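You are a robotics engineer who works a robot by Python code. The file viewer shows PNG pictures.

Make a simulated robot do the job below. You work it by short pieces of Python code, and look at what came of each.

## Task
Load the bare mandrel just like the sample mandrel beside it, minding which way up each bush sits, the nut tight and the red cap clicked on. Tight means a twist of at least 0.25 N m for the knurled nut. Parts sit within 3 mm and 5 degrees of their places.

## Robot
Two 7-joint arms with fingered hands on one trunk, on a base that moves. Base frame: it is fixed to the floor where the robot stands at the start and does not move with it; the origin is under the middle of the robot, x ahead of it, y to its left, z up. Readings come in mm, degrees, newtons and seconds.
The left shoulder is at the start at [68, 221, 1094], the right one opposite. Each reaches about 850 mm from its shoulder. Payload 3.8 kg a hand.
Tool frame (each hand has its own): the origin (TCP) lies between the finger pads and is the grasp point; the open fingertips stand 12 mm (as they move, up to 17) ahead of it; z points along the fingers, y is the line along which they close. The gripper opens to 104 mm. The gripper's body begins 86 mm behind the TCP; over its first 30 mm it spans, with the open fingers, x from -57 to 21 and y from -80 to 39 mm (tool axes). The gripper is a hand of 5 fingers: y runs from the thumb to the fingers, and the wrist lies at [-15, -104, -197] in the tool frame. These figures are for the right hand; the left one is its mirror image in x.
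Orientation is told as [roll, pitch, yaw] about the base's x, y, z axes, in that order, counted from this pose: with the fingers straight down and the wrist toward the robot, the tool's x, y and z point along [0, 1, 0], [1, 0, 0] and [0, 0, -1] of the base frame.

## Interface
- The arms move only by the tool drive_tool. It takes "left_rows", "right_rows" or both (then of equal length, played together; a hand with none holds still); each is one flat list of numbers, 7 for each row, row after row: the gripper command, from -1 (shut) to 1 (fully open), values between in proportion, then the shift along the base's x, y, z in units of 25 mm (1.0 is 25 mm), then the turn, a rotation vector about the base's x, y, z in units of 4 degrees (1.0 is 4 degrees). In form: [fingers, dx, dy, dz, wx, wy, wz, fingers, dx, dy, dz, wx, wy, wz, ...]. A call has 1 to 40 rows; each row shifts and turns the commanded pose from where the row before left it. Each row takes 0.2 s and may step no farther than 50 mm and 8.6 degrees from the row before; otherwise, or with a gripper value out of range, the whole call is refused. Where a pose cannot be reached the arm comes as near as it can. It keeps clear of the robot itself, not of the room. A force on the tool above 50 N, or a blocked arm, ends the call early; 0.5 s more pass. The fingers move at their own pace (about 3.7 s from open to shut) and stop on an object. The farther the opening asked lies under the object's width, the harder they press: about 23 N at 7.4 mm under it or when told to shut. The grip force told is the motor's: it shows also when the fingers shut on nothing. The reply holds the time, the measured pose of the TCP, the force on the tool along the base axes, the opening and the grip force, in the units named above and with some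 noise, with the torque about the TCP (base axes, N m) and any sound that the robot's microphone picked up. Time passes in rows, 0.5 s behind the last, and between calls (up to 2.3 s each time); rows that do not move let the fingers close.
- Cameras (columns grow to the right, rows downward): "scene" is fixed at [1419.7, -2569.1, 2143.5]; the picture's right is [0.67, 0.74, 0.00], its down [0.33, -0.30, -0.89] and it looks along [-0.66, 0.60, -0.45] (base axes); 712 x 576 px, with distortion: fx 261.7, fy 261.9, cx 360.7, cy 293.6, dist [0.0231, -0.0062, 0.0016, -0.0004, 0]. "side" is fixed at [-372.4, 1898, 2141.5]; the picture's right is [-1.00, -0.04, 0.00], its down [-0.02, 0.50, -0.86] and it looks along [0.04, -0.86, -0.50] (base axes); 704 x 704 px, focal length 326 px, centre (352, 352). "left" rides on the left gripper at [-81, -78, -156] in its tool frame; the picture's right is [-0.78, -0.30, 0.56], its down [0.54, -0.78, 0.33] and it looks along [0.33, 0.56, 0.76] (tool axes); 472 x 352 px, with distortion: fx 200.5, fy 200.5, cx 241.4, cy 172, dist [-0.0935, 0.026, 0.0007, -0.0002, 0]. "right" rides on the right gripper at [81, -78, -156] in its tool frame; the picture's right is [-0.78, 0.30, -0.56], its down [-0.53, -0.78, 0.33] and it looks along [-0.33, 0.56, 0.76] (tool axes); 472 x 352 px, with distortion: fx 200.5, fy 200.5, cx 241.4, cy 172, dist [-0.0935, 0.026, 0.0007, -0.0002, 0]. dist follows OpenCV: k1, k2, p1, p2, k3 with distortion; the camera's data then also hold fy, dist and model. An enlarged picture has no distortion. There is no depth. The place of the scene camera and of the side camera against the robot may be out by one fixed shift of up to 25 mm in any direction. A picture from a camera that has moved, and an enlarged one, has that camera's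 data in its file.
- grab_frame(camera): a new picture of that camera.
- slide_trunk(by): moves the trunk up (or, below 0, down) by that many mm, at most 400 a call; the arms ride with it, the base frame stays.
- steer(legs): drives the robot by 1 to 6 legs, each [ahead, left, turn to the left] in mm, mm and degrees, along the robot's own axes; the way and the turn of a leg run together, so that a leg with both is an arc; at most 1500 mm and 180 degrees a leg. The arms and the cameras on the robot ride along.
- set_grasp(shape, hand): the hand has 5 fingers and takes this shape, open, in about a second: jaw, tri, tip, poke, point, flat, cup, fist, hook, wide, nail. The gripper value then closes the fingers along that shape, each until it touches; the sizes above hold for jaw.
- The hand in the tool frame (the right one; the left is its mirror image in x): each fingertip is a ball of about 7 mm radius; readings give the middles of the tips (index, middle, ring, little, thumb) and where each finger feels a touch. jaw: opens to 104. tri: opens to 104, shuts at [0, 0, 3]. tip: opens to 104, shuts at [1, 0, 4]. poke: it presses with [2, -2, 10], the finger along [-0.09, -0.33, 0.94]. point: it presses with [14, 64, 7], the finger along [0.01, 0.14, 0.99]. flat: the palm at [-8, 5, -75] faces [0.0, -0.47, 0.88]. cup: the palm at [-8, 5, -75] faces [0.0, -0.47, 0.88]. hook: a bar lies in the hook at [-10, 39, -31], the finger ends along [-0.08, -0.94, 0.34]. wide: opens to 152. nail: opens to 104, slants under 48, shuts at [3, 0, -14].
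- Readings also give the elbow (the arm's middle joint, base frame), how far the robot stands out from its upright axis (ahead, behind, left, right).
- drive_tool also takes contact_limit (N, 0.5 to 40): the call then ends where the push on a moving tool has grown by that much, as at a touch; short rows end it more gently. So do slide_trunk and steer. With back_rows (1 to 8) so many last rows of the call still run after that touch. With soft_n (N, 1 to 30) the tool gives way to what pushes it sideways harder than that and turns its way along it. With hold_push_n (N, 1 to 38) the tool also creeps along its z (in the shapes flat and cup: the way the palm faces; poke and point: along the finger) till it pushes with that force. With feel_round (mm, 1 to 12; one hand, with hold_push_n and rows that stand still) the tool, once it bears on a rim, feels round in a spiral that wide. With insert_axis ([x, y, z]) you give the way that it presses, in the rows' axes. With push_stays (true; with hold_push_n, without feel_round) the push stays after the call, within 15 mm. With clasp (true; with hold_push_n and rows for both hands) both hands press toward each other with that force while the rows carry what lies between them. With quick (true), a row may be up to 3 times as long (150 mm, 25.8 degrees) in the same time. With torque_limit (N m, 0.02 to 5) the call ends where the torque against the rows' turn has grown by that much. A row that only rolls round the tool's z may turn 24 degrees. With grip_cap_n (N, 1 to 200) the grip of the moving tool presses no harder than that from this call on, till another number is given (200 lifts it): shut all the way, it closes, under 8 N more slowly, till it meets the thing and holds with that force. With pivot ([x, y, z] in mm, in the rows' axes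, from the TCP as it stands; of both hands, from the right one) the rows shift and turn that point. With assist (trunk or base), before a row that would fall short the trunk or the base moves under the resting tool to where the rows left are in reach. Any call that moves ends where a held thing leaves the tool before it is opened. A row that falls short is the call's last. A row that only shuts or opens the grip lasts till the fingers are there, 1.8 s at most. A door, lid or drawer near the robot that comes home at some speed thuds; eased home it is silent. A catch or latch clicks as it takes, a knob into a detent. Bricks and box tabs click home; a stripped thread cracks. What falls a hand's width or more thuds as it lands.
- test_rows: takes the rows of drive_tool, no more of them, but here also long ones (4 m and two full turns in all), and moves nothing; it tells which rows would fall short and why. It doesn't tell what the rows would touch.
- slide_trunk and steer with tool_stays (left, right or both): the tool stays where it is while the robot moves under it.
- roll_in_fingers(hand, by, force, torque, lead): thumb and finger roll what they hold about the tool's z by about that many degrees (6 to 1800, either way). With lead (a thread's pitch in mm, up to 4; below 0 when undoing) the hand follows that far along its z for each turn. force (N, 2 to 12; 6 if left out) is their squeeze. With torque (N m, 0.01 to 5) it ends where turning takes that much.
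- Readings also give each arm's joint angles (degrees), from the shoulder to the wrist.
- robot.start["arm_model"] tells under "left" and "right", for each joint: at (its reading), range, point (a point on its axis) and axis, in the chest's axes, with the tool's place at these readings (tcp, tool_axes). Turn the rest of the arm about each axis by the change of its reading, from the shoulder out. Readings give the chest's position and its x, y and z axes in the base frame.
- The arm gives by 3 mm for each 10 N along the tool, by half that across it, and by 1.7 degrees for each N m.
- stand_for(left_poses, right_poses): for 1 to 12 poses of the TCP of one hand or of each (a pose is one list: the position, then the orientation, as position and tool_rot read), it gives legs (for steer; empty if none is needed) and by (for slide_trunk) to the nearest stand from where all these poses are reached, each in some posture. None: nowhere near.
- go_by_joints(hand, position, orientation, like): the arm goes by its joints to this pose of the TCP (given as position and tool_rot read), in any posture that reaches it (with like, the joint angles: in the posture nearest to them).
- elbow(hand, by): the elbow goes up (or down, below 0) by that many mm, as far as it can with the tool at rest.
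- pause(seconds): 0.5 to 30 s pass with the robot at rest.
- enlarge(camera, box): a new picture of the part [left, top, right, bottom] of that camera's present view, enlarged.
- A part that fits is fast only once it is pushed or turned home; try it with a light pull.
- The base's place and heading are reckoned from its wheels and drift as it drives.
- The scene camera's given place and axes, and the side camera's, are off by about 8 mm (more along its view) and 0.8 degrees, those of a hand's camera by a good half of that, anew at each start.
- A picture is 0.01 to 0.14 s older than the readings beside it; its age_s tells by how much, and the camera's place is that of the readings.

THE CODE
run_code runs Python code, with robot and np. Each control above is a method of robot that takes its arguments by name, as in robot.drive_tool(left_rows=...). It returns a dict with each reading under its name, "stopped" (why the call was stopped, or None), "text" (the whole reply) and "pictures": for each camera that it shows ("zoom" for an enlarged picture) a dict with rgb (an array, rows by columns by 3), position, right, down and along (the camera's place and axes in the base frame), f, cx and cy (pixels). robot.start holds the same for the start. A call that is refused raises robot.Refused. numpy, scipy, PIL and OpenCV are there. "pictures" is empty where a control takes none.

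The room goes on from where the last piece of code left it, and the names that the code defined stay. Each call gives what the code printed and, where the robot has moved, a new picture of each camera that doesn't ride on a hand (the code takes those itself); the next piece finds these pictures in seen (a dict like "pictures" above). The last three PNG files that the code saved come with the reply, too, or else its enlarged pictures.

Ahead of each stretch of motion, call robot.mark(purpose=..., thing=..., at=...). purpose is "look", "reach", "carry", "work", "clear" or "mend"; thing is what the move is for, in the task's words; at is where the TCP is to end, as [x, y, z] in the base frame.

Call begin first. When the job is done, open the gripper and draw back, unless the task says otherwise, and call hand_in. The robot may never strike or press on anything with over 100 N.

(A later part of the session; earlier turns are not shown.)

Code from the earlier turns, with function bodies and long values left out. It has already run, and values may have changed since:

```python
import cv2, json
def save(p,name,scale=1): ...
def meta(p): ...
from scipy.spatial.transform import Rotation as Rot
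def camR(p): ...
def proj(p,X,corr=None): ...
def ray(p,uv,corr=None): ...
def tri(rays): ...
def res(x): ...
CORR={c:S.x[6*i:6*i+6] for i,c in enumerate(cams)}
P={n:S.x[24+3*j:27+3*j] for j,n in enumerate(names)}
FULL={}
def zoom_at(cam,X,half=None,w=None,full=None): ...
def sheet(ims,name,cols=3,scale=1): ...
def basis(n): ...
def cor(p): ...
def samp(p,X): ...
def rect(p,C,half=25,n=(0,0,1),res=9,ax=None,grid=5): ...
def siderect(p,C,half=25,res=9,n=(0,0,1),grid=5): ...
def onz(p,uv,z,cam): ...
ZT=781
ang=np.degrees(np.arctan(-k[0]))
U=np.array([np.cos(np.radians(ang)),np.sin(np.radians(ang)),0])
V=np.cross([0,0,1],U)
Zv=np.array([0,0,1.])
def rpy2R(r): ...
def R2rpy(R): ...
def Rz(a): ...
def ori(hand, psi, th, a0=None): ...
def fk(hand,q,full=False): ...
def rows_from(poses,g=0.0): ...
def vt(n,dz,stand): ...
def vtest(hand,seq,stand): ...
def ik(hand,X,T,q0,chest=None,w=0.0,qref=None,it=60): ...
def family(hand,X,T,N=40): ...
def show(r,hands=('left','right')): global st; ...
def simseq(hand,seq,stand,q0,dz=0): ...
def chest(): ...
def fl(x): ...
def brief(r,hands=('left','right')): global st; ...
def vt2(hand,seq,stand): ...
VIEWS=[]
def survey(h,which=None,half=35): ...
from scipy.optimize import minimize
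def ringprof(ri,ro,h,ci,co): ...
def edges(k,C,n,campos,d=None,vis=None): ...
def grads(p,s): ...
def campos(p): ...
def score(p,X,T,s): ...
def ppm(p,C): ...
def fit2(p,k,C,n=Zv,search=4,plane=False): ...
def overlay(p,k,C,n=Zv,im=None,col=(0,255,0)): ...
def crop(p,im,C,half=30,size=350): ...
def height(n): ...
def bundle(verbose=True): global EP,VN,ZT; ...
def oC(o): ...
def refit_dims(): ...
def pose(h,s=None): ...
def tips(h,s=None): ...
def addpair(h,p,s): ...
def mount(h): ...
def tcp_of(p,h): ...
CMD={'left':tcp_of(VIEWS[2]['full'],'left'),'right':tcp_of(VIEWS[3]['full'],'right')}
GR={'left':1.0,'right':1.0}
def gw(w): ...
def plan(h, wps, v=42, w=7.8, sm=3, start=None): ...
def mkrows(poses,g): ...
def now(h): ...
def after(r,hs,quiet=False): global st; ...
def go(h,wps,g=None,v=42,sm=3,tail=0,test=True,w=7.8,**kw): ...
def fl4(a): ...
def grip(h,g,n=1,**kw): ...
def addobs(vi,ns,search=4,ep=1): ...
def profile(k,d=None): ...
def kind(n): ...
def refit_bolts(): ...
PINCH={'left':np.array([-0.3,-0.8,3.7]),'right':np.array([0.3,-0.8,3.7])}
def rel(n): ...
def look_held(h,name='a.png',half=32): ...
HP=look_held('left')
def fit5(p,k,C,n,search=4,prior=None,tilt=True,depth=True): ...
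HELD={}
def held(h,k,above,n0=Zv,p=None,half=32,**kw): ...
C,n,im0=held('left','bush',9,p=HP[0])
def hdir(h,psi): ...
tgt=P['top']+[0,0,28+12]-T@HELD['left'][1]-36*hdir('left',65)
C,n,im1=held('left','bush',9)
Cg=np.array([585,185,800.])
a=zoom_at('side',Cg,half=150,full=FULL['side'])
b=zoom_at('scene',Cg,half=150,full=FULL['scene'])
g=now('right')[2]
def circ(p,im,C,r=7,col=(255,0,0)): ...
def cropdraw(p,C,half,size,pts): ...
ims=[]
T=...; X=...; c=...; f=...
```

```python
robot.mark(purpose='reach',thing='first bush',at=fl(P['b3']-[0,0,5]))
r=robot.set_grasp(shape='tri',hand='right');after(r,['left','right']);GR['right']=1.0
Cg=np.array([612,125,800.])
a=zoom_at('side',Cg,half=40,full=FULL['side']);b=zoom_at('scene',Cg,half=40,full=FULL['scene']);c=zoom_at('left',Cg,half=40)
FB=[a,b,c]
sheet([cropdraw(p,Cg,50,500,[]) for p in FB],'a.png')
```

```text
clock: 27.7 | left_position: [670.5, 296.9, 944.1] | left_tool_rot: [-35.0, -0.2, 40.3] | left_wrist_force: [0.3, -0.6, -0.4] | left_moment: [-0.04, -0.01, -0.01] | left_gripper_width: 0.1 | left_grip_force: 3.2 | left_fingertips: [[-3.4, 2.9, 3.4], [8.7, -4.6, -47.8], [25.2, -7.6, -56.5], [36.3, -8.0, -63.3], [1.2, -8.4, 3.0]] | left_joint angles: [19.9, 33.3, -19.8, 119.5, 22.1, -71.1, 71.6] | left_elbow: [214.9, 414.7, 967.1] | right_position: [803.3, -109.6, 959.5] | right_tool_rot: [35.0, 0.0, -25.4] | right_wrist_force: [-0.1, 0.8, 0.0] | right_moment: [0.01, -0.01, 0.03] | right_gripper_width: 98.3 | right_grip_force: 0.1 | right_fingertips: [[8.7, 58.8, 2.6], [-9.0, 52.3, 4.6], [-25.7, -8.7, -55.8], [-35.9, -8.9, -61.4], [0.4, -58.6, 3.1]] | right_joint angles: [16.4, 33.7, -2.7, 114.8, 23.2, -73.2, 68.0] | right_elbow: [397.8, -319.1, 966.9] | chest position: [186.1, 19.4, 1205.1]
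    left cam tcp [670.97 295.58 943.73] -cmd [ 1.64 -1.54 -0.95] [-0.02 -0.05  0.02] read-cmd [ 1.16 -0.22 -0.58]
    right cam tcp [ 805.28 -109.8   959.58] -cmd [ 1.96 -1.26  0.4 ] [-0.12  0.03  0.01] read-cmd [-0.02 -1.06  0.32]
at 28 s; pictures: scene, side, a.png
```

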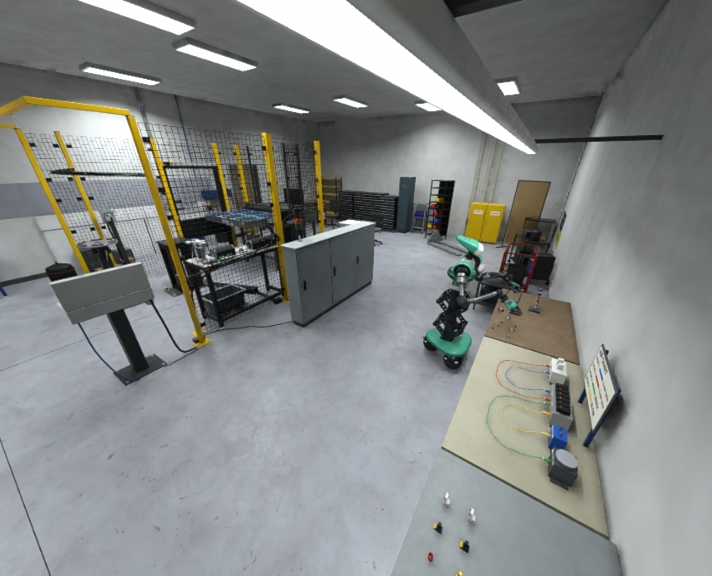

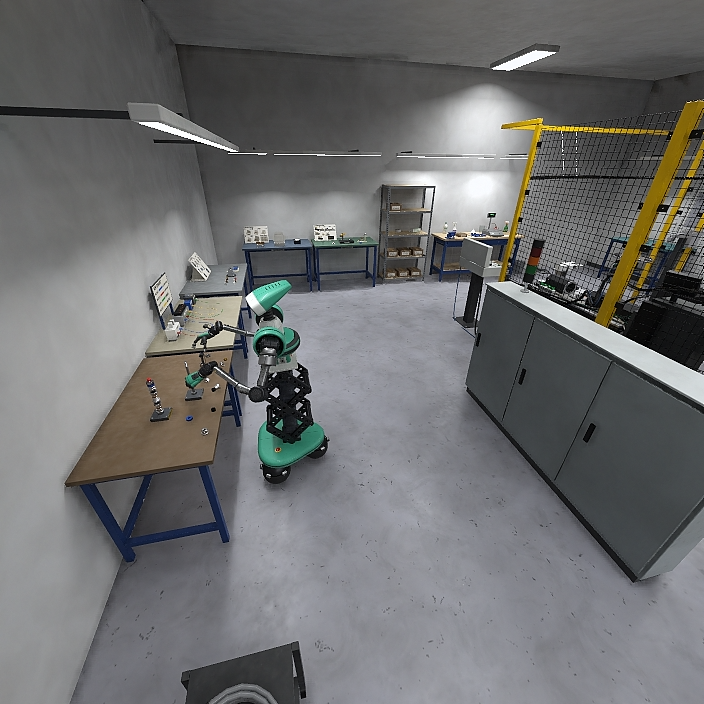

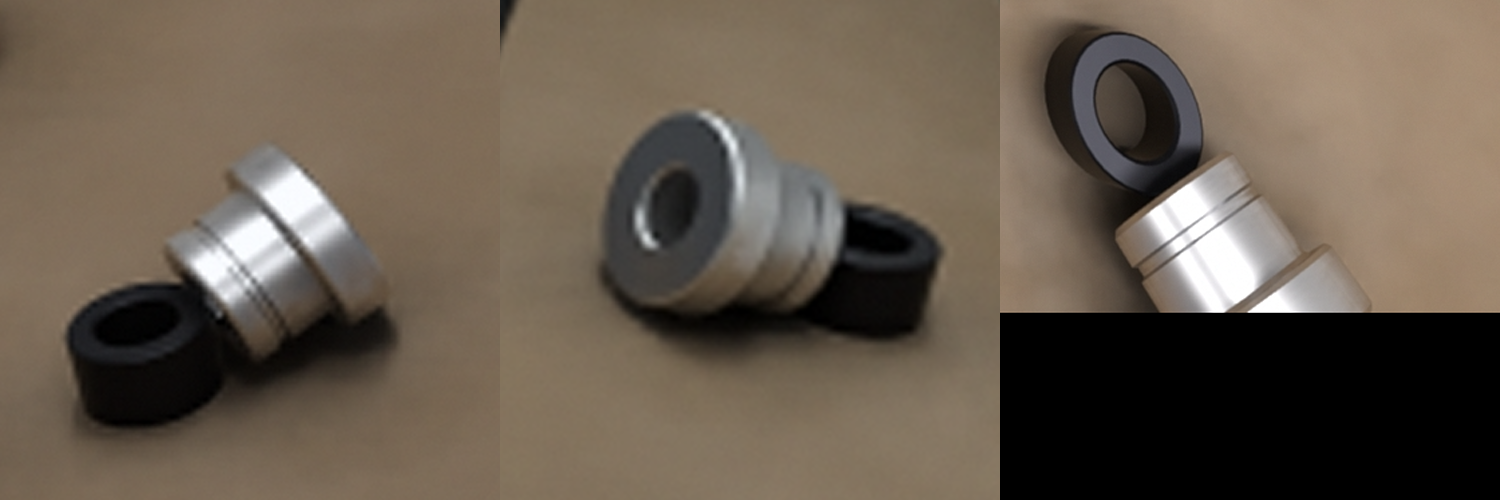

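```python
def go2(L,R,gL=None,gR=None,delay=(0,0),v=42,**kw):
    ps={'left':plan('left',L,v=v),'right':plan('right',R,v=v)}
    for h,d in zip(ps,delay): ps[h]=[ps[h][0]]*d+ps[h]
    n=max(map(len,ps.values()));rows={}
    for h,g in (('left',gL),('right',gR)):
        ps[h]+=[ps[h][-1]]*(n-len(ps[h]));g=GR[h] if g is None else g
        if callable(g): g=[g(p) for p in ps[h][1:]]
        rows[h]=mkrows(ps[h],g)
    a={h+'_rows':fl4(rows[h]) for h in rows};t=robot.test_rows(**a)['text']
    if not t.startswith('every row'): raise RuntimeError(t)
    r=robot.drive_tool(**a,**kw)
    for h in ps: CMD[h]=ps[h][-1];GR[h]=float(rows[h][-1,0])
    after(r,['left','right']);return r
def uvz(u,v,z): return U*u+V*v+Zv*z
CMD['left']=(np.array([670.2,296.6,944.2]),ori('left',65,35));CMD['right']=(np.array([803.8,-109,959.]),CMD['right'][1])
PINCH['right']=np.array([0,0,3.3])
T=ori('right',65,25);G=P['b3']-[0,0,7.5]-T@PINCH['right']
robot.mark(purpose='reach',thing='first bush',at=fl(G))
r=go2([(uvz(680,190,944),None)],[(G+[0,0,32],T)],gL=gw(60),gR=gw(52))
a=survey('right',['b3','m1','m3','m4','m2','brB','cap','s2','s4']);print(list(a['z']));sheet([a['full']]+list(a['z'].values()),'a.png')
```

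```text
clock: 30.3 | left_position: [604.2, 363.3, 942.5] | left_tool_rot: [-35.0, -0.2, 40.3] | left_wrist_force: [-0.5, 0.0, 0.7] | left_moment: [-0.01, -0.02, -0.02] | left_gripper_width: 61.4 | left_grip_force: 0.0 | left_fingertips: [[0.0, 37.3, 3.8], [8.7, -3.5, -47.1], [25.3, -7.3, -54.3], [36.9, -7.7, -61.6], [-0.1, -37.5, 2.5]] | left_joint angles: [2.1, 44.9, -2.3, 127.5, 34.3, -64.4, 67.3] | left_elbow: [134.1, 445.2, 991.3] | right_position: [722.5, 39.9, 839.2] | right_tool_rot: [25.2, -0.3, -9.6] | right_wrist_force: [-0.3, 0.0, 0.1] | right_moment: [-0.03, 0.02, 0.02] | right_gripper_width: 51.8 | right_grip_force: 0.1 | right_fingertips: [[8.1, 31.3, 3.6], [-9.2, 32.8, 3.5], [-25.7, -8.7, -55.8], [-36.0, -8.3, -62.1], [-0.2, -34.1, 3.5]] | right_joint angles: [14.8, 23.9, -26.4, 111.0, 6.4, -68.4, 67.0] | right_elbow: [377.9, -269.0, 938.7] | left joints allow a turn about the tool's z of: [40.0, -110.0] | right joints allow a turn about the tool's z of: [80.0, -60.0] | chest position: [186.0, 19.4, 1205.1]
    left cam tcp [604.37 363.   942.99] -cmd [-1.35  0.23 -1.01] [ 0.15 -0.22  0.02] read-cmd [-1.52  0.52 -1.5 ]
    right cam tcp [722.18  38.56 838.56] -cmd [-1.32  0.12  0.49] [ 0.15 -0.38  0.16] read-cmd [-1.    1.46  1.13]
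['b3', 'm1', 'm3', 'm4', 'm2', 'brB', 'cap', 's2']
at 30 s; pictures: scene, side, a.png
```

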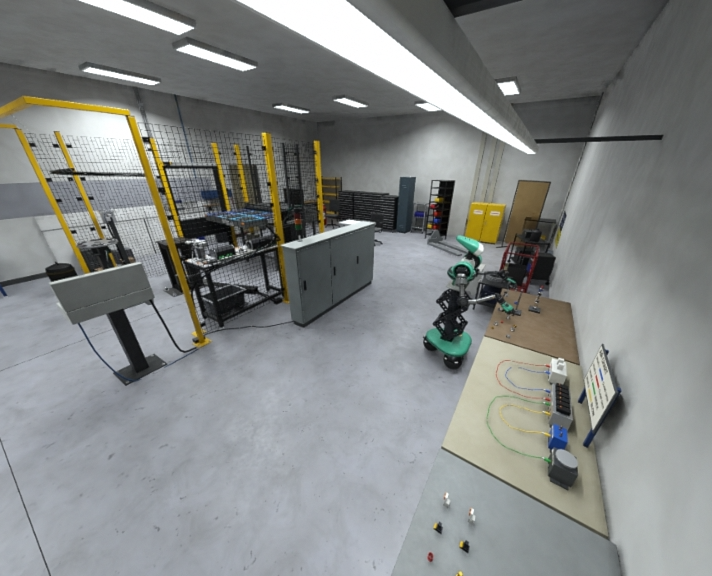

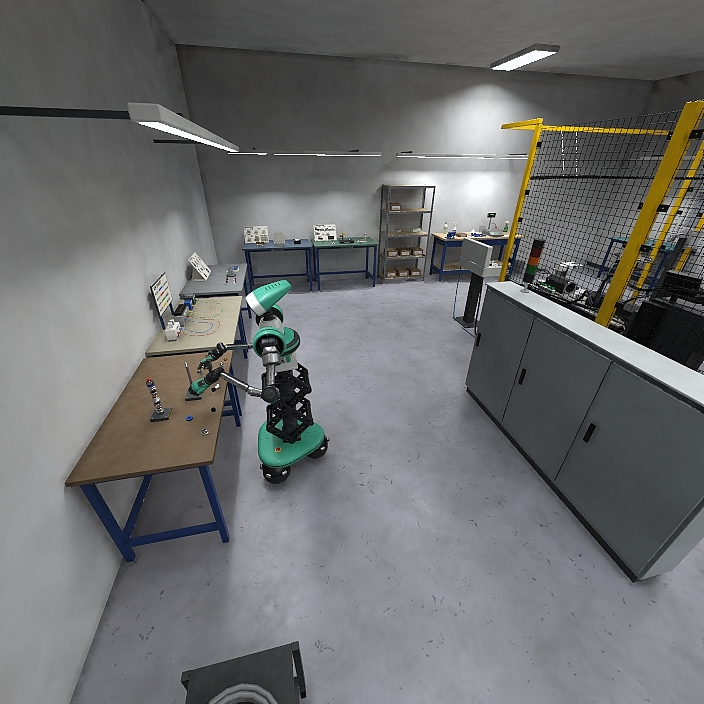

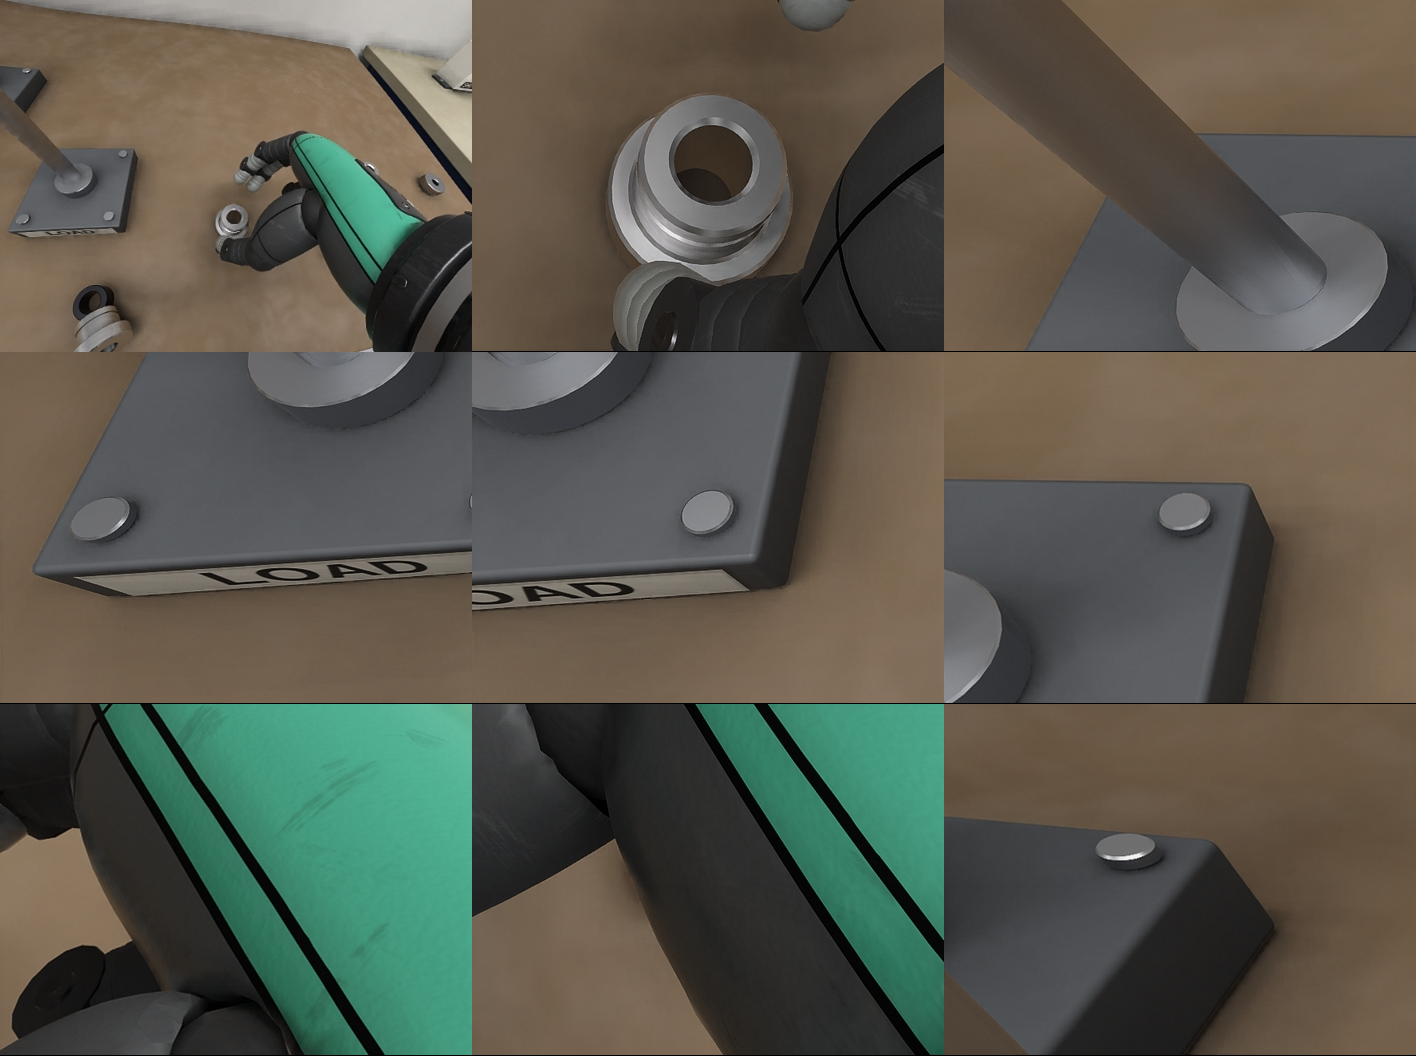

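```python
ims=addobs(-1,['b3','m3','m4','m2','s2']);bundle(False);print(VN[str(len(VIEWS)-1)],ZT,P['top'],CORR['right'])
PINCH['right']=np.array([0.4,-0.5,3.0])
X,T=CMD['right'];d=rel('b3')-[0,0,7.5]-T@PINCH['right'];print(d)
r=go('right',[(X+d,T)],v=18,sm=2)
r=grip('right',-1,grip_cap_n=7)
C,n,im0=held('right','bush',7.5);sheet([im0],'b.png',cols=1)
HP=look_held('right')
```

```text
b3 [ 0.32 -0.25  0.14] 3.58
m3 [ 0.36 -0.47 -0.36] 3.97
m4 [ 0.29 -0.37 -0.12] 4.3
m2 [ 0.76 -0.99 -0.15] 4.55
s2 [ 0.35 -0.08  0.27] 4.77
[-0.16  0.1  -0.24  0.07 -0.01 -0.  ] 782.501153628032 [ 726.59  212.66 1054.33] [1.32 0.56 1.11 0.07 0.1  0.01]
[  2.31  -0.55 -33.14]
clock: 31.6 | right_position: [726.2, 37.4, 804.7] | right_tool_rot: [25.1, -0.2, -9.6] | right_wrist_force: [0.6, -0.7, -0.3] | right_moment: [-0.03, 0.0, 0.02] | right_gripper_width: 51.8 | right_grip_force: 0.1 | right_fingertips: [[8.1, 31.3, 3.6], [-9.2, 32.8, 3.5], [-25.7, -8.7, -55.8], [-36.0, -8.3, -62.1], [-0.2, -34.1, 3.5]] | right_joint angles: [13.4, 23.2, -27.0, 106.2, 4.9, -62.9, 67.0] | right_elbow: [368.4, -264.3, 938.4] | right joints allow a turn about the tool's z of: [100.0, -50.0] | chest position: [186.1, 19.4, 1205.1]
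    right cam tcp [724.88  37.   805.42] -cmd [-0.93 -0.89  0.49] [ 0.14 -0.12  0.12] read-cmd [ 0.39 -0.49 -0.23]
clock: 33.5 | right_position: [726.3, 37.9, 805.1] | right_tool_rot: [25.1, -0.3, -9.6] | right_wrist_force: [1.1, -0.3, 1.7] | right_mean force: [0.15, -0.43, 0.37] | right_moment: [-0.05, -0.08, 0.0] | right_gripper_width: 23.9 | right_grip_force: 7.0 | right_fingertips: [[9.4, 17.7, 4.2], [-8.9, 18.8, 4.3], [-25.3, -7.9, -59.7], [-35.9, -7.0, -65.9], [0.5, -20.9, 3.1]] | right_touch: [[6.1, 12.8, 3.5], [-10.7, 15.6, 11.7], -, -, [1.3, -15.1, 3.2]] | right_joint angles: [13.5, 23.1, -27.0, 106.2, 4.7, -62.9, 67.1] | right_elbow: [368.4, -264.3, 938.4] | right joints allow a turn about the tool's z of: [100.0, -50.0] | chest position: [185.9, 19.4, 1205.1]
    right cam tcp [726.92  37.13 804.84] -cmd [ 1.11 -0.76 -0.09] [ 0.09 -0.27  0.05] read-cmd [0.49 0.01 0.17]
held bush top centre in tool [ 4.28 -2.07 -4.54] axis(base) deg [ 1.75 -1.24] score 3.49 C [725.18  39.4  810.76]
at 33 s; pictures: scene, side, b.png, a.png
```

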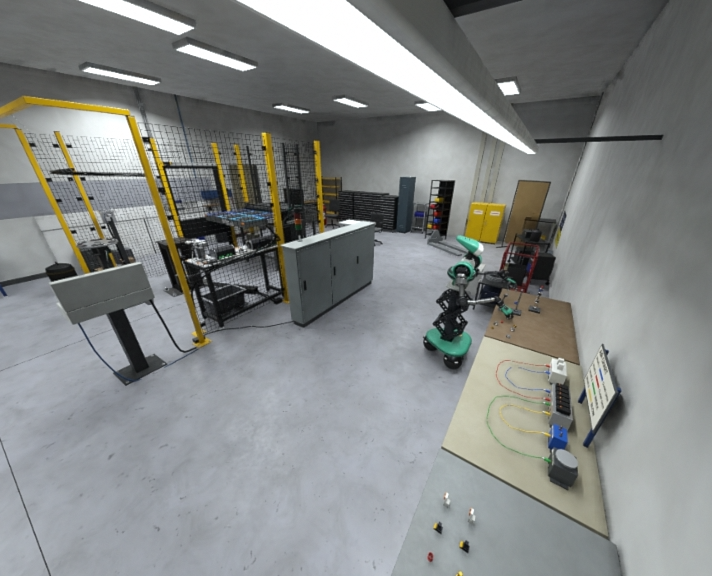

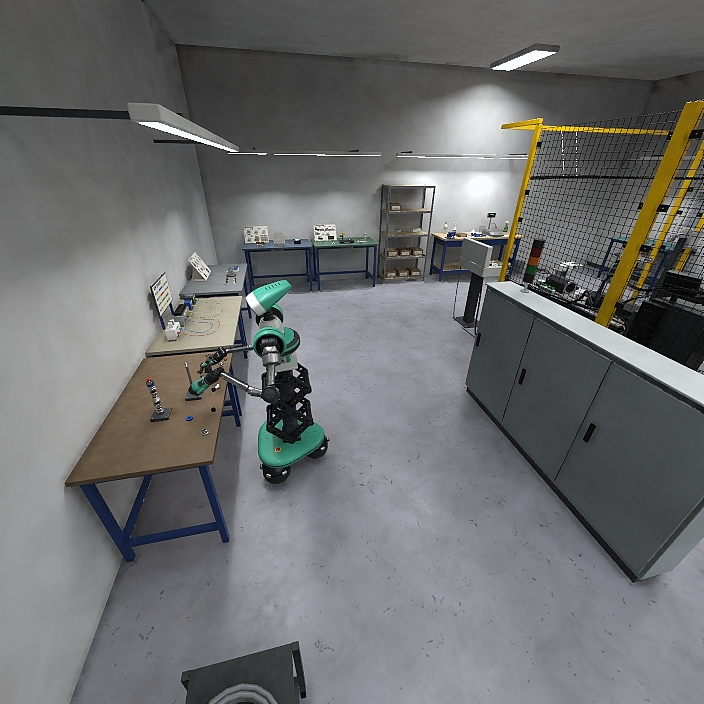

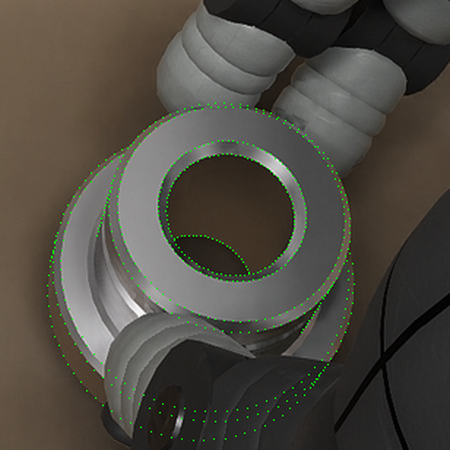

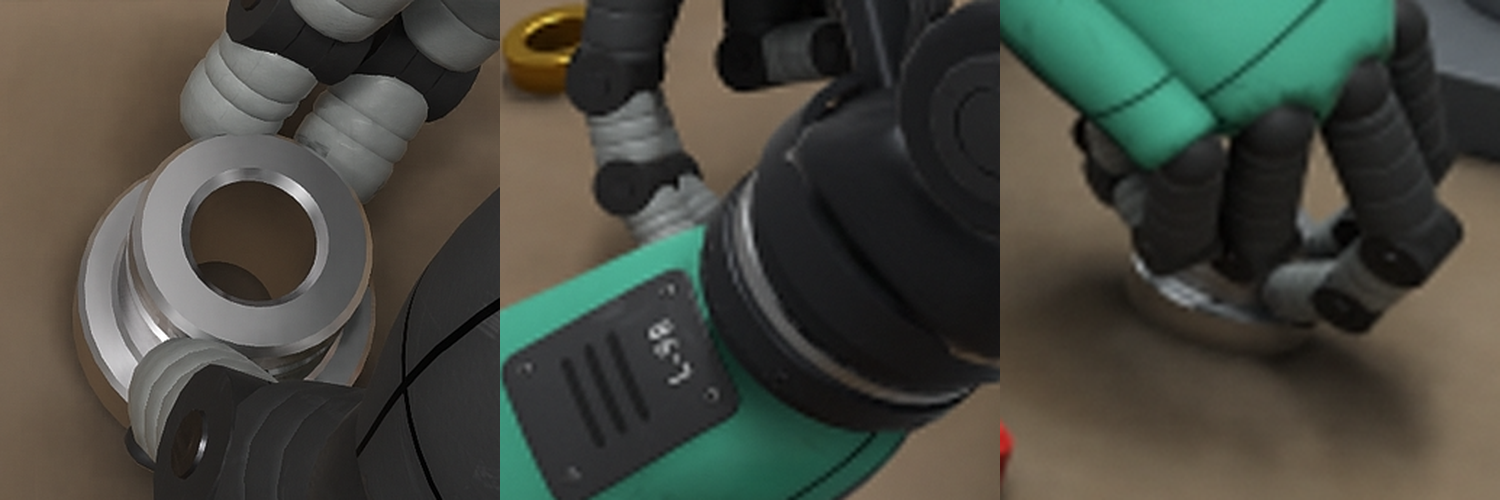

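```python
X,T=CMD['right']
robot.mark(purpose='carry',thing='first bush',at=fl(np.r_[P['top'][:2],ZT+32+28]-T@HELD['right'][1]))
r=go('right',[(X+[0,0,8],None)],v=6,sm=1.5)
C,n,im0=held('right','bush',7.5);sheet([im0],'b.png',cols=1)
```

```text
clock: 34.6 | right_position: [725.4, 38.9, 814.1] | right_tool_rot: [25.1, -0.3, -9.6] | right_wrist_force: [-0.3, 0.4, -1.1] | right_moment: [-0.02, 0.01, 0.01] | right_gripper_width: 22.9 | right_grip_force: 6.6 | right_fingertips: [[9.2, 16.8, 3.7], [-8.6, 17.5, 3.8], [-25.0, -5.4, -65.7], [-37.2, -5.8, -70.2], [0.0, -20.3, 2.8]] | right_touch: [[6.5, 12.5, 3.1], [-6.9, 12.9, 5.5], -, -, [0.8, -14.7, 3.1]] | right_joint angles: [13.8, 23.2, -26.8, 107.3, 5.2, -64.3, 66.9] | right_elbow: [375.1, -265.0, 935.2] | right joints allow a turn about the tool's z of: [90.0, -50.0] | chest position: [186.2, 19.4, 1205.1]
    right cam tcp [726.06  38.17 812.98] -cmd [0.25 0.27 0.06] [ 0.08 -0.15  0.1 ] read-cmd [-0.41  1.01  1.17]
held bush top centre in tool [ 3.49 -2.47 -4.34] axis(base) deg [ 0.33 -2.94] score 3.59 C [723.84  39.88 818.39]
at 35 s; pictures: scene, side, b.png
```

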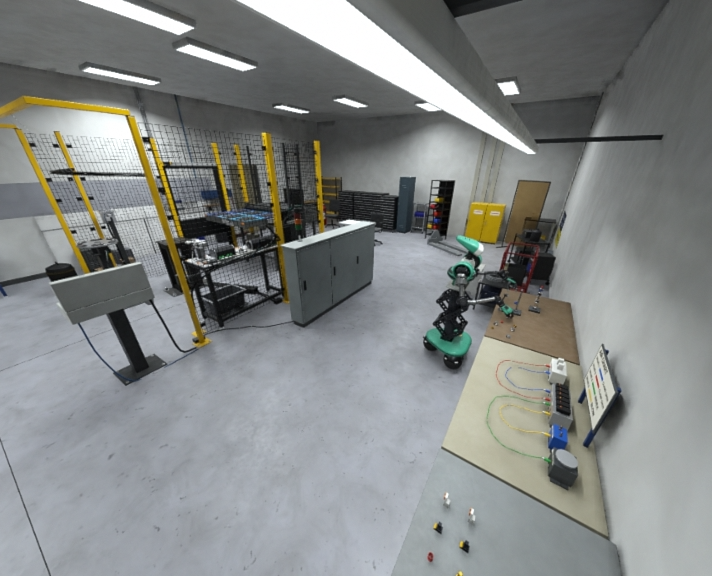

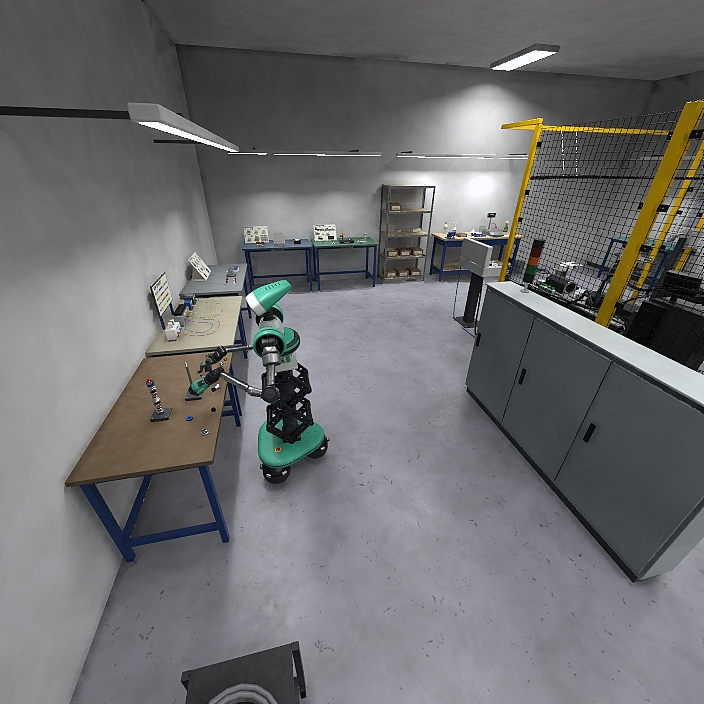

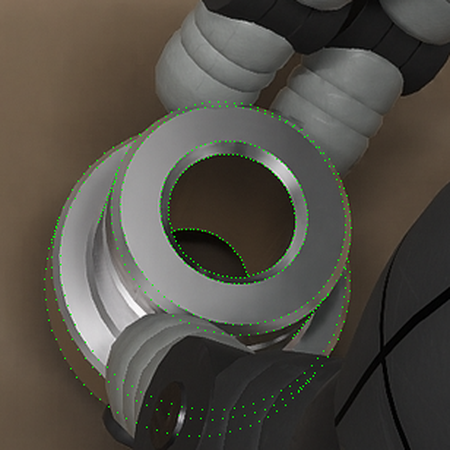

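```python
C,n,im0=held('right','bush',7.5);HP=look_held('right')
```

```text
held bush top centre in tool [ 3.49 -2.46 -4.33] axis(base) deg [ 0.34 -2.95] score 3.56 C [723.84  39.88 818.38]
at 35 s; pictures: a.png
```

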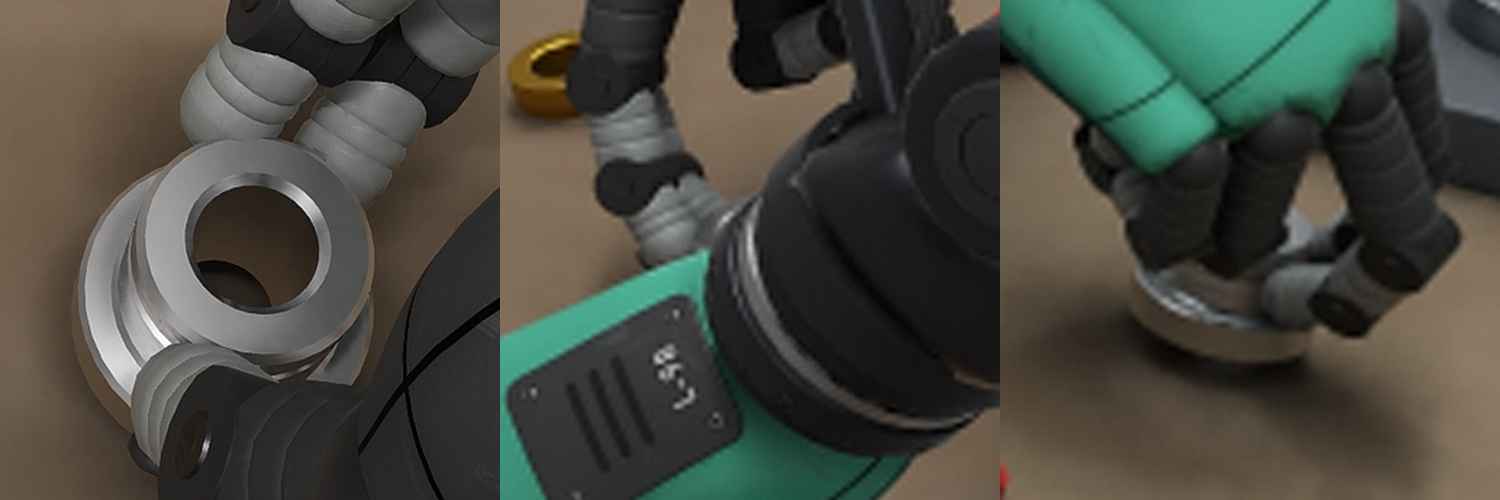

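```python
def level(h,T,frac=1.0,up=1):
    n=T@HELD[h][2]*up;ax=np.cross(n,Zv);s=np.linalg.norm(ax)
    return Rot.from_rotvec(ax/s*np.arctan2(s,n@Zv)*frac).as_matrix()@T
X,T=CMD['right'];T2=level('right',ori('right',72,25))
tgt=P['top']+[0,0,28+10]-T2@HELD['right'][1]-38*hdir('right',72)
r=go('right',[(tgt+[0,0,-25]-22*hdir('right',72),T2),(tgt,None)],v=36)
C,n,im1=held('right','bush',7.5)
a=survey('right',['top','scap','m1','m2','m3','m4','s1','s2','s3','s4']);print(list(a['z']))
sheet([im1,a['full']],'a.png',cols=2);sheet(list(a['z'].values()),'b.png',cols=4,scale=.7)
```

```text
clock: 37.2 | right_position: [726.2, 173.8, 1087.6] | right_tool_rot: [22.3, -0.8, -2.7] | right_wrist_force: [-0.3, 0.0, -1.6] | right_moment: [0.01, -0.01, 0.01] | right_gripper_width: 22.5 | right_grip_force: 7.5 | right_fingertips: [[9.2, 16.8, 3.7], [-8.6, 17.5, 3.8], [-25.3, -4.5, -66.2], [-36.9, -4.7, -70.7], [1.3, -20.7, 3.9]] | right_touch: [[5.4, 12.7, 2.2], [-5.1, 13.6, 4.9], -, -, [1.2, -15.0, 2.9]] | right_joint angles: [62.8, 12.9, -43.1, 102.1, 24.5, -99.4, 74.0] | right_elbow: [539.5, -161.1, 1068.3] | right joints allow a turn about the tool's z of: [120.0, -180.0] | chest position: [186.0, 19.2, 1205.5]
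    right cam tcp [ 725.24  172.25 1087.32] -cmd [-2.04 -0.74  0.29] [ 0.03  0.13 -0.09] read-cmd [-1.08  0.8   0.57]
held bush top centre in tool [ 3.84 -2.49 -4.3 ] axis(base) deg [ 0.35 -0.13] score 3.16 C [ 722.77  174.31 1092.72]
['top', 'scap', 'm1', 'm2', 'm3', 'm4', 's1', 's2', 's3', 's4']
at 37 s; pictures: scene, side, a.png, b.png
```

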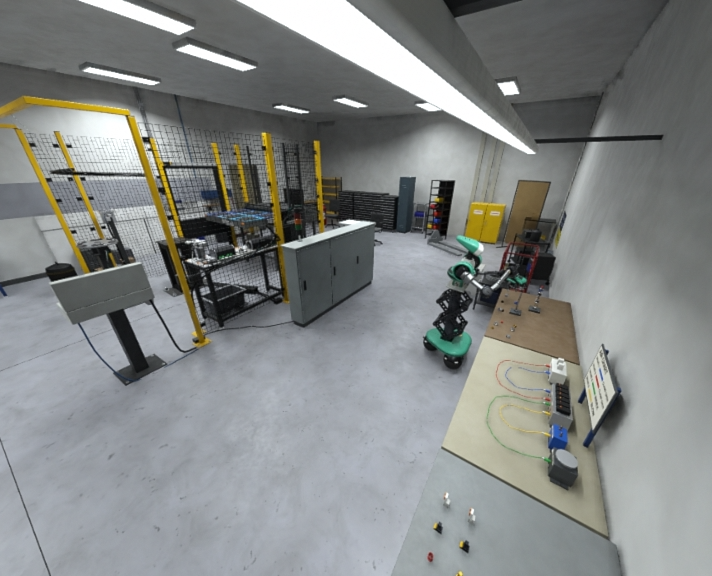

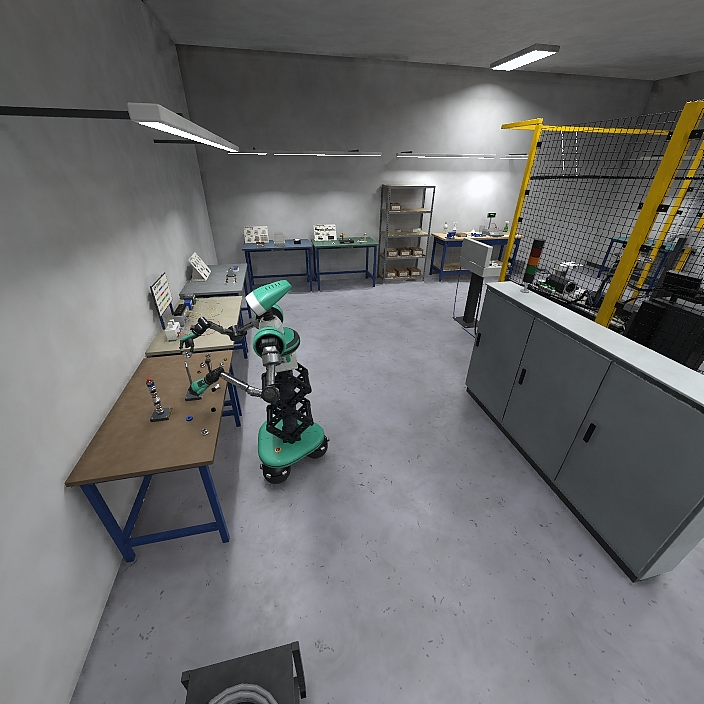

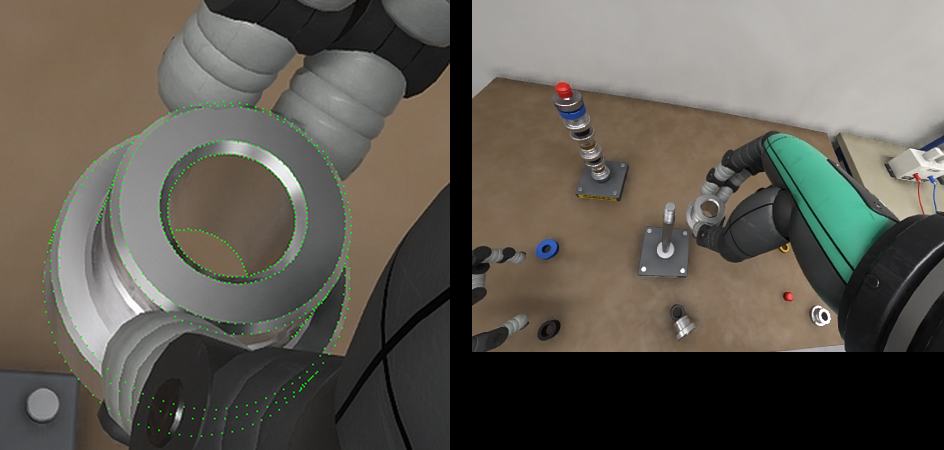

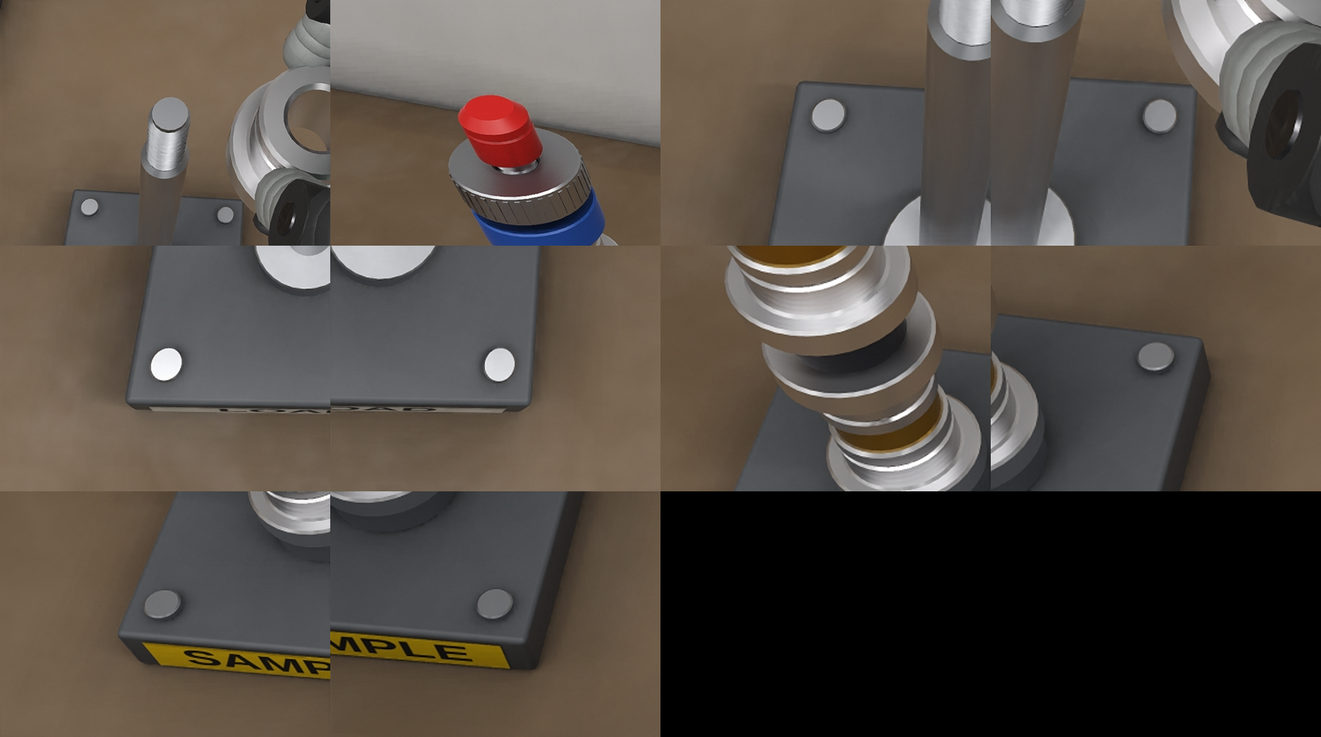

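```python
ims=addobs(-1,['top','scap','m1','m2','m3','m4','s2','s3','s4']);bundle(False);print(VN[str(len(VIEWS)-1)],ZT,P['top'],CORR['right'],(P['m1']+P['m2']+P['m3']+P['m4'])/4)
def pair(h,C,n,name='b.png'):
    k=HELD[h][0];ims=[];X,T,f=now(h);ph=zoom_at(h,P['top']-[0,0,8],half=25,full=f)
    Ct,s=fit2(ph,'top',P['top'],plane=True);ims.append(crop(ph,overlay(ph,'top',Ct),Ct-[0,0,8],22,450))
    print('hand cam: tip',Ct,round(s,2),'tip-part',Ct-C);cp=campos(ph);out=[Ct-C]
    unit=lambda v:v/np.linalg.norm(v)
    for c in ('side','scene'):
        p=zoom_at(c,(C+Ct)/2,half=50,full=FULL[c]);A,s1=fit2(p,k,C,n);B,s2=fit2(p,'top',Ct);cq=campos(p)
        A3=tri([(cp,unit(C-cp)),(cq,unit(A-cq))]);B3=tri([(cp,unit(Ct-cp)),(cq,unit(B-cq))]);out.append(B3-A3)
        print(c,'tip-part',B3-A3,'mismatch',(B-Ct)-(A-C),round(s1,2),round(s2,2))
        ims.append(cropdraw(p,(C+Ct)/2-[0,0,12],50,450,np.r_[proj(p,edges(k,A,n,cq)[0],cor(p)),proj(p,edges('top',B,Zv,cq)[0],cor(p))][::4]))
    sheet(ims,name);return out
D=pair('right',C,n)
```

```text
top [-0.16 -0.38 -0.1 ] 4.14
scap [0.13 0.11 0.25] 4.04
m1 [ 0.02 -0.37 -0.05] 4.45
m2 [-0.03 -0.27 -0.01] 4.49
m3 [-0.34 -0.16 -0.04] 4.61
m4 [-0.4  -0.33 -0.03] 4.58
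s2 [ 0.4  -0.19  0.13] 4.84
s3 [ 0.13 -0.1  -0.02] 4.29
s4 [ 0.15 -0.15 -0.01] 4.5
[-0.23 -0.09  0.46  0.01  0.02  0.04] 782.5258740592196 [ 726.59  212.48 1054.38] [1.39 0.44 1.32 0.08 0.12 0.03] [726.21 212.24 806.59]
hand cam: tip [ 726.55  212.31 1054.38] 4.3 tip-part [  3.78  38.   -38.34]
side tip-part [  3.25  38.06 -37.49] mismatch [-0.33 -0.5   0.49] 3.11 2.83
scene tip-part [  3.22  38.03 -35.92] mismatch [-0.37  0.81  2.32] 2.0 2.76
at 37 s; pictures: b.png
```

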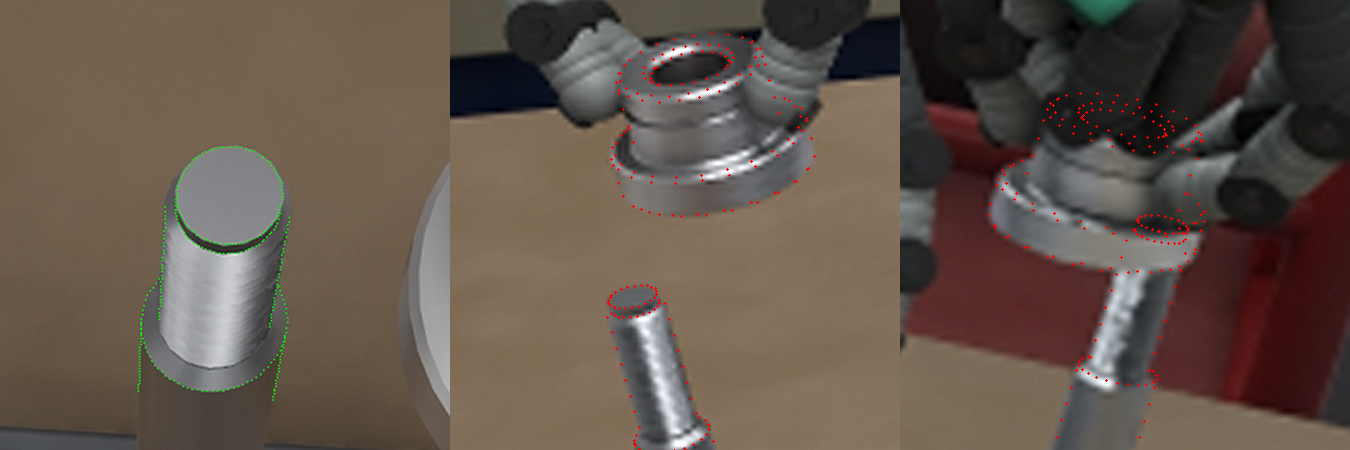

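```python
X,T=CMD['right'];d=np.array([3.3,38.05,0])
r=go('right',[(X+d+[0,0,-4],None)],v=20,sm=2)
X,T=CMD['right']
r=go('right',[(X+[0,0,-36],None)],v=5,sm=1,contact_limit=3)
C,n,im1=held('right','bush',7.5)
D=pair('right',C,n)
```

```text
clock: 38.3 | right_position: [731.0, 210.3, 1084.4] | right_tool_rot: [22.3, -0.8, -2.7] | right_wrist_force: [-0.6, 0.2, -0.5] | right_moment: [0.0, -0.03, 0.0] | right_gripper_width: 22.5 | right_grip_force: 7.3 | right_fingertips: [[9.2, 16.8, 3.7], [-8.6, 17.5, 3.8], [-25.3, -4.5, -66.2], [-36.9, -4.7, -70.7], [1.3, -20.7, 3.9]] | right_touch: [[5.9, 13.1, 3.0], [-5.8, 12.6, 5.4], -, -, [0.9, -14.5, 3.7]] | right_joint angles: [71.0, 12.2, -52.4, 94.7, 29.6, -94.3, 80.7] | right_elbow: [553.7, -155.7, 1101.2] | right joints allow a turn about the tool's z of: [90.0, -150.0] | chest position: [187.7, 19.0, 1203.3]
    right cam tcp [ 730.12  210.69 1083.98] -cmd [-0.46 -0.36  0.95] [-0.01  0.1  -0.12] read-cmd [ 0.42 -0.75  1.37]
clock: 40.3 | right_position: [729.9, 211.5, 1048.1] | right_tool_rot: [22.4, -0.9, -2.7] | right_wrist_force: [0.1, 0.2, -2.1] | right_moment: [-0.02, 0.01, 0.0] | right_gripper_width: 22.5 | right_grip_force: 7.2 | right_fingertips: [[9.2, 16.8, 3.7], [-8.6, 17.5, 3.8], [-25.3, -4.5, -66.2], [-36.9, -4.7, -70.7], [1.3, -20.7, 3.9]] | right_touch: [[5.8, 13.3, 3.5], [-6.5, 12.7, 4.4], -, -, [1.1, -14.7, 3.5]] | right_joint angles: [67.0, 13.4, -54.1, 95.8, 26.9, -91.1, 81.7] | right_elbow: [549.4, -160.0, 1078.6] | right joints allow a turn about the tool's z of: [100.0, -160.0] | chest position: [187.7, 19.2, 1203.3]
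    right cam tcp [ 731.67  210.56 1048.32] -cmd [ 1.09 -0.48  1.29] [ 0.18  0.1  -0.04] read-cmd [-0.68  0.45  1.07]
held bush top centre in tool [ 3.83 -2.32 -4.21] axis(base) deg [ 0.16 -0.32] score 3.06 C [ 729.36  212.61 1053.64]
hand cam: tip [ 728.66  212.32 1054.38] 3.7 tip-part [-0.71 -0.29  0.74]
side tip-part [-0.93 -0.2   1.4 ] mismatch [ 0.07 -0.25  0.46] 2.94 2.69
scene tip-part [ 3.09 -0.33 -4.38] mismatch [ 5.25 -0.4  -4.26] 1.91 1.47
at 40 s; pictures: scene, side, b.png
```

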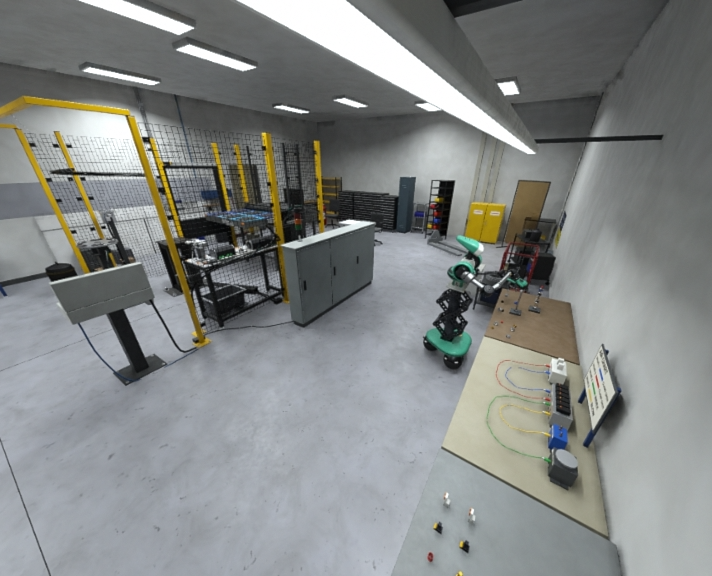

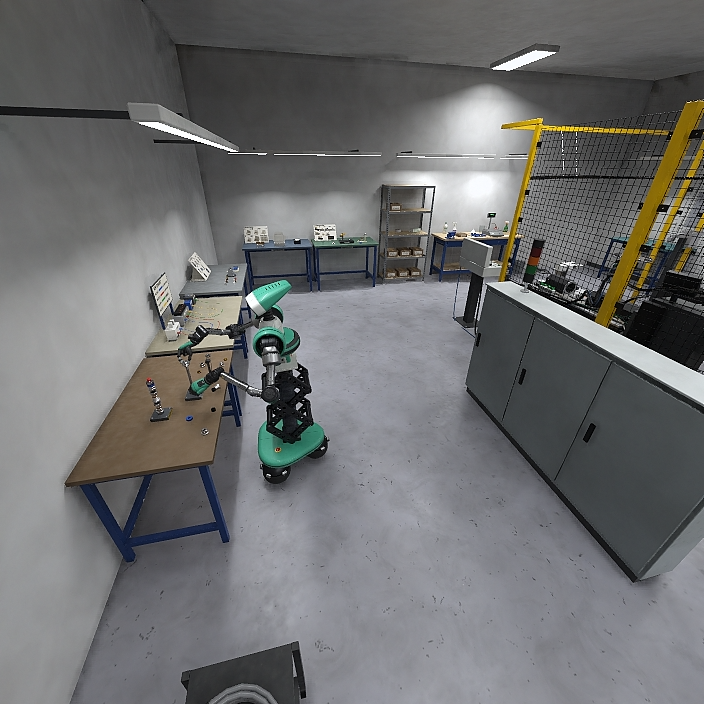

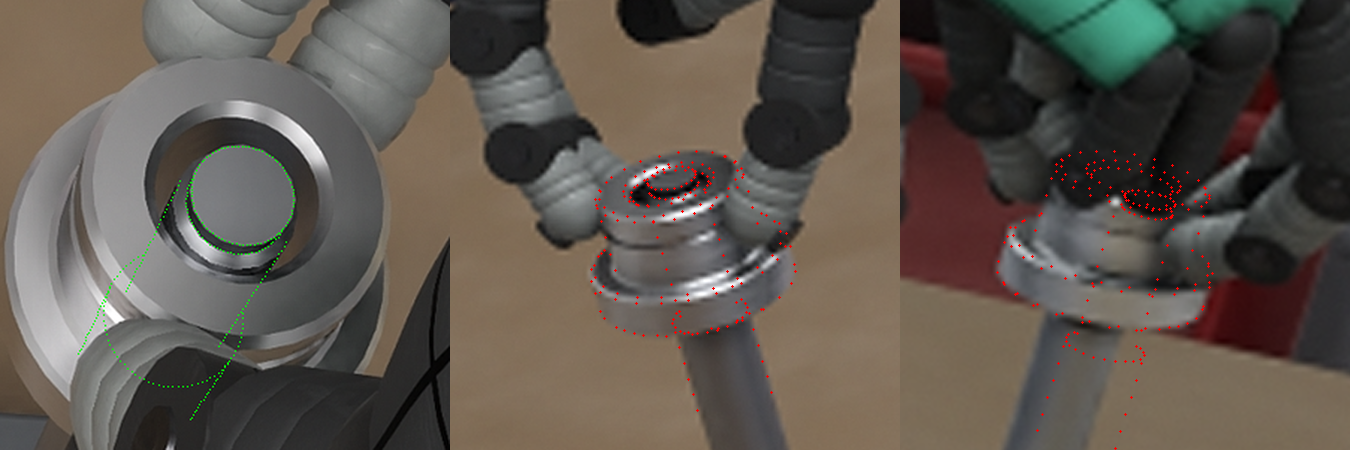

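```python
X,T=CMD['right']
r=go('right',[(X+[-.8,-.2,-4],None),(X+[-.8,-.2,-62],None)],v=5,sm=1,contact_limit=3)
C,n,im1=held('right','bush',7.5)
def look_at(C,half,cs,name='a.png',size=500):
    ps=[zoom_at(c,np.array(C),half=half,full=FULL[c] if c in('side','scene') else None) for c in cs]
    sheet([cropdraw(p,np.array(C),half,size,[]) for p in ps],name,cols=len(cs));return ps
_=look_at(P['top']-[0,0,20],70,['right','side','scene'])
```

```text
clock: 43.5 | right_position: [730.0, 211.8, 986.1] | right_tool_rot: [22.3, -0.8, -2.7] | right_wrist_force: [-0.1, 0.1, -0.6] | right_moment: [0.01, 0.0, 0.05] | right_gripper_width: 23.9 | right_grip_force: 6.6 | right_fingertips: [[9.2, 16.8, 3.7], [-8.6, 17.5, 3.8], [-25.3, -4.5, -66.2], [-36.9, -4.7, -70.7], [1.3, -20.7, 3.9]] | right_touch: [[6.2, 13.2, 3.0], [-5.9, 12.6, 3.4], -, -, [0.7, -15.0, 3.5]] | right_joint angles: [61.3, 15.4, -57.9, 95.5, 23.0, -84.6, 83.9] | right_elbow: [532.7, -175.6, 1052.4] | right joints allow a turn about the tool's z of: [100.0, -160.0] | chest position: [186.9, 18.4, 1205.9]
    right cam tcp [729.01 209.61 986.15] -cmd [-0.77 -1.24  1.12] [ 0.02  0.04 -0.1 ] read-cmd [0.22 0.95 1.07]
held bush top centre in tool [ 3.98 -2.35 -4.47] axis(base) deg [ 0.93 -0.56] score 2.6 C [726.67 211.72 991.76]
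at 44 s; pictures: scene, side, a.png
```

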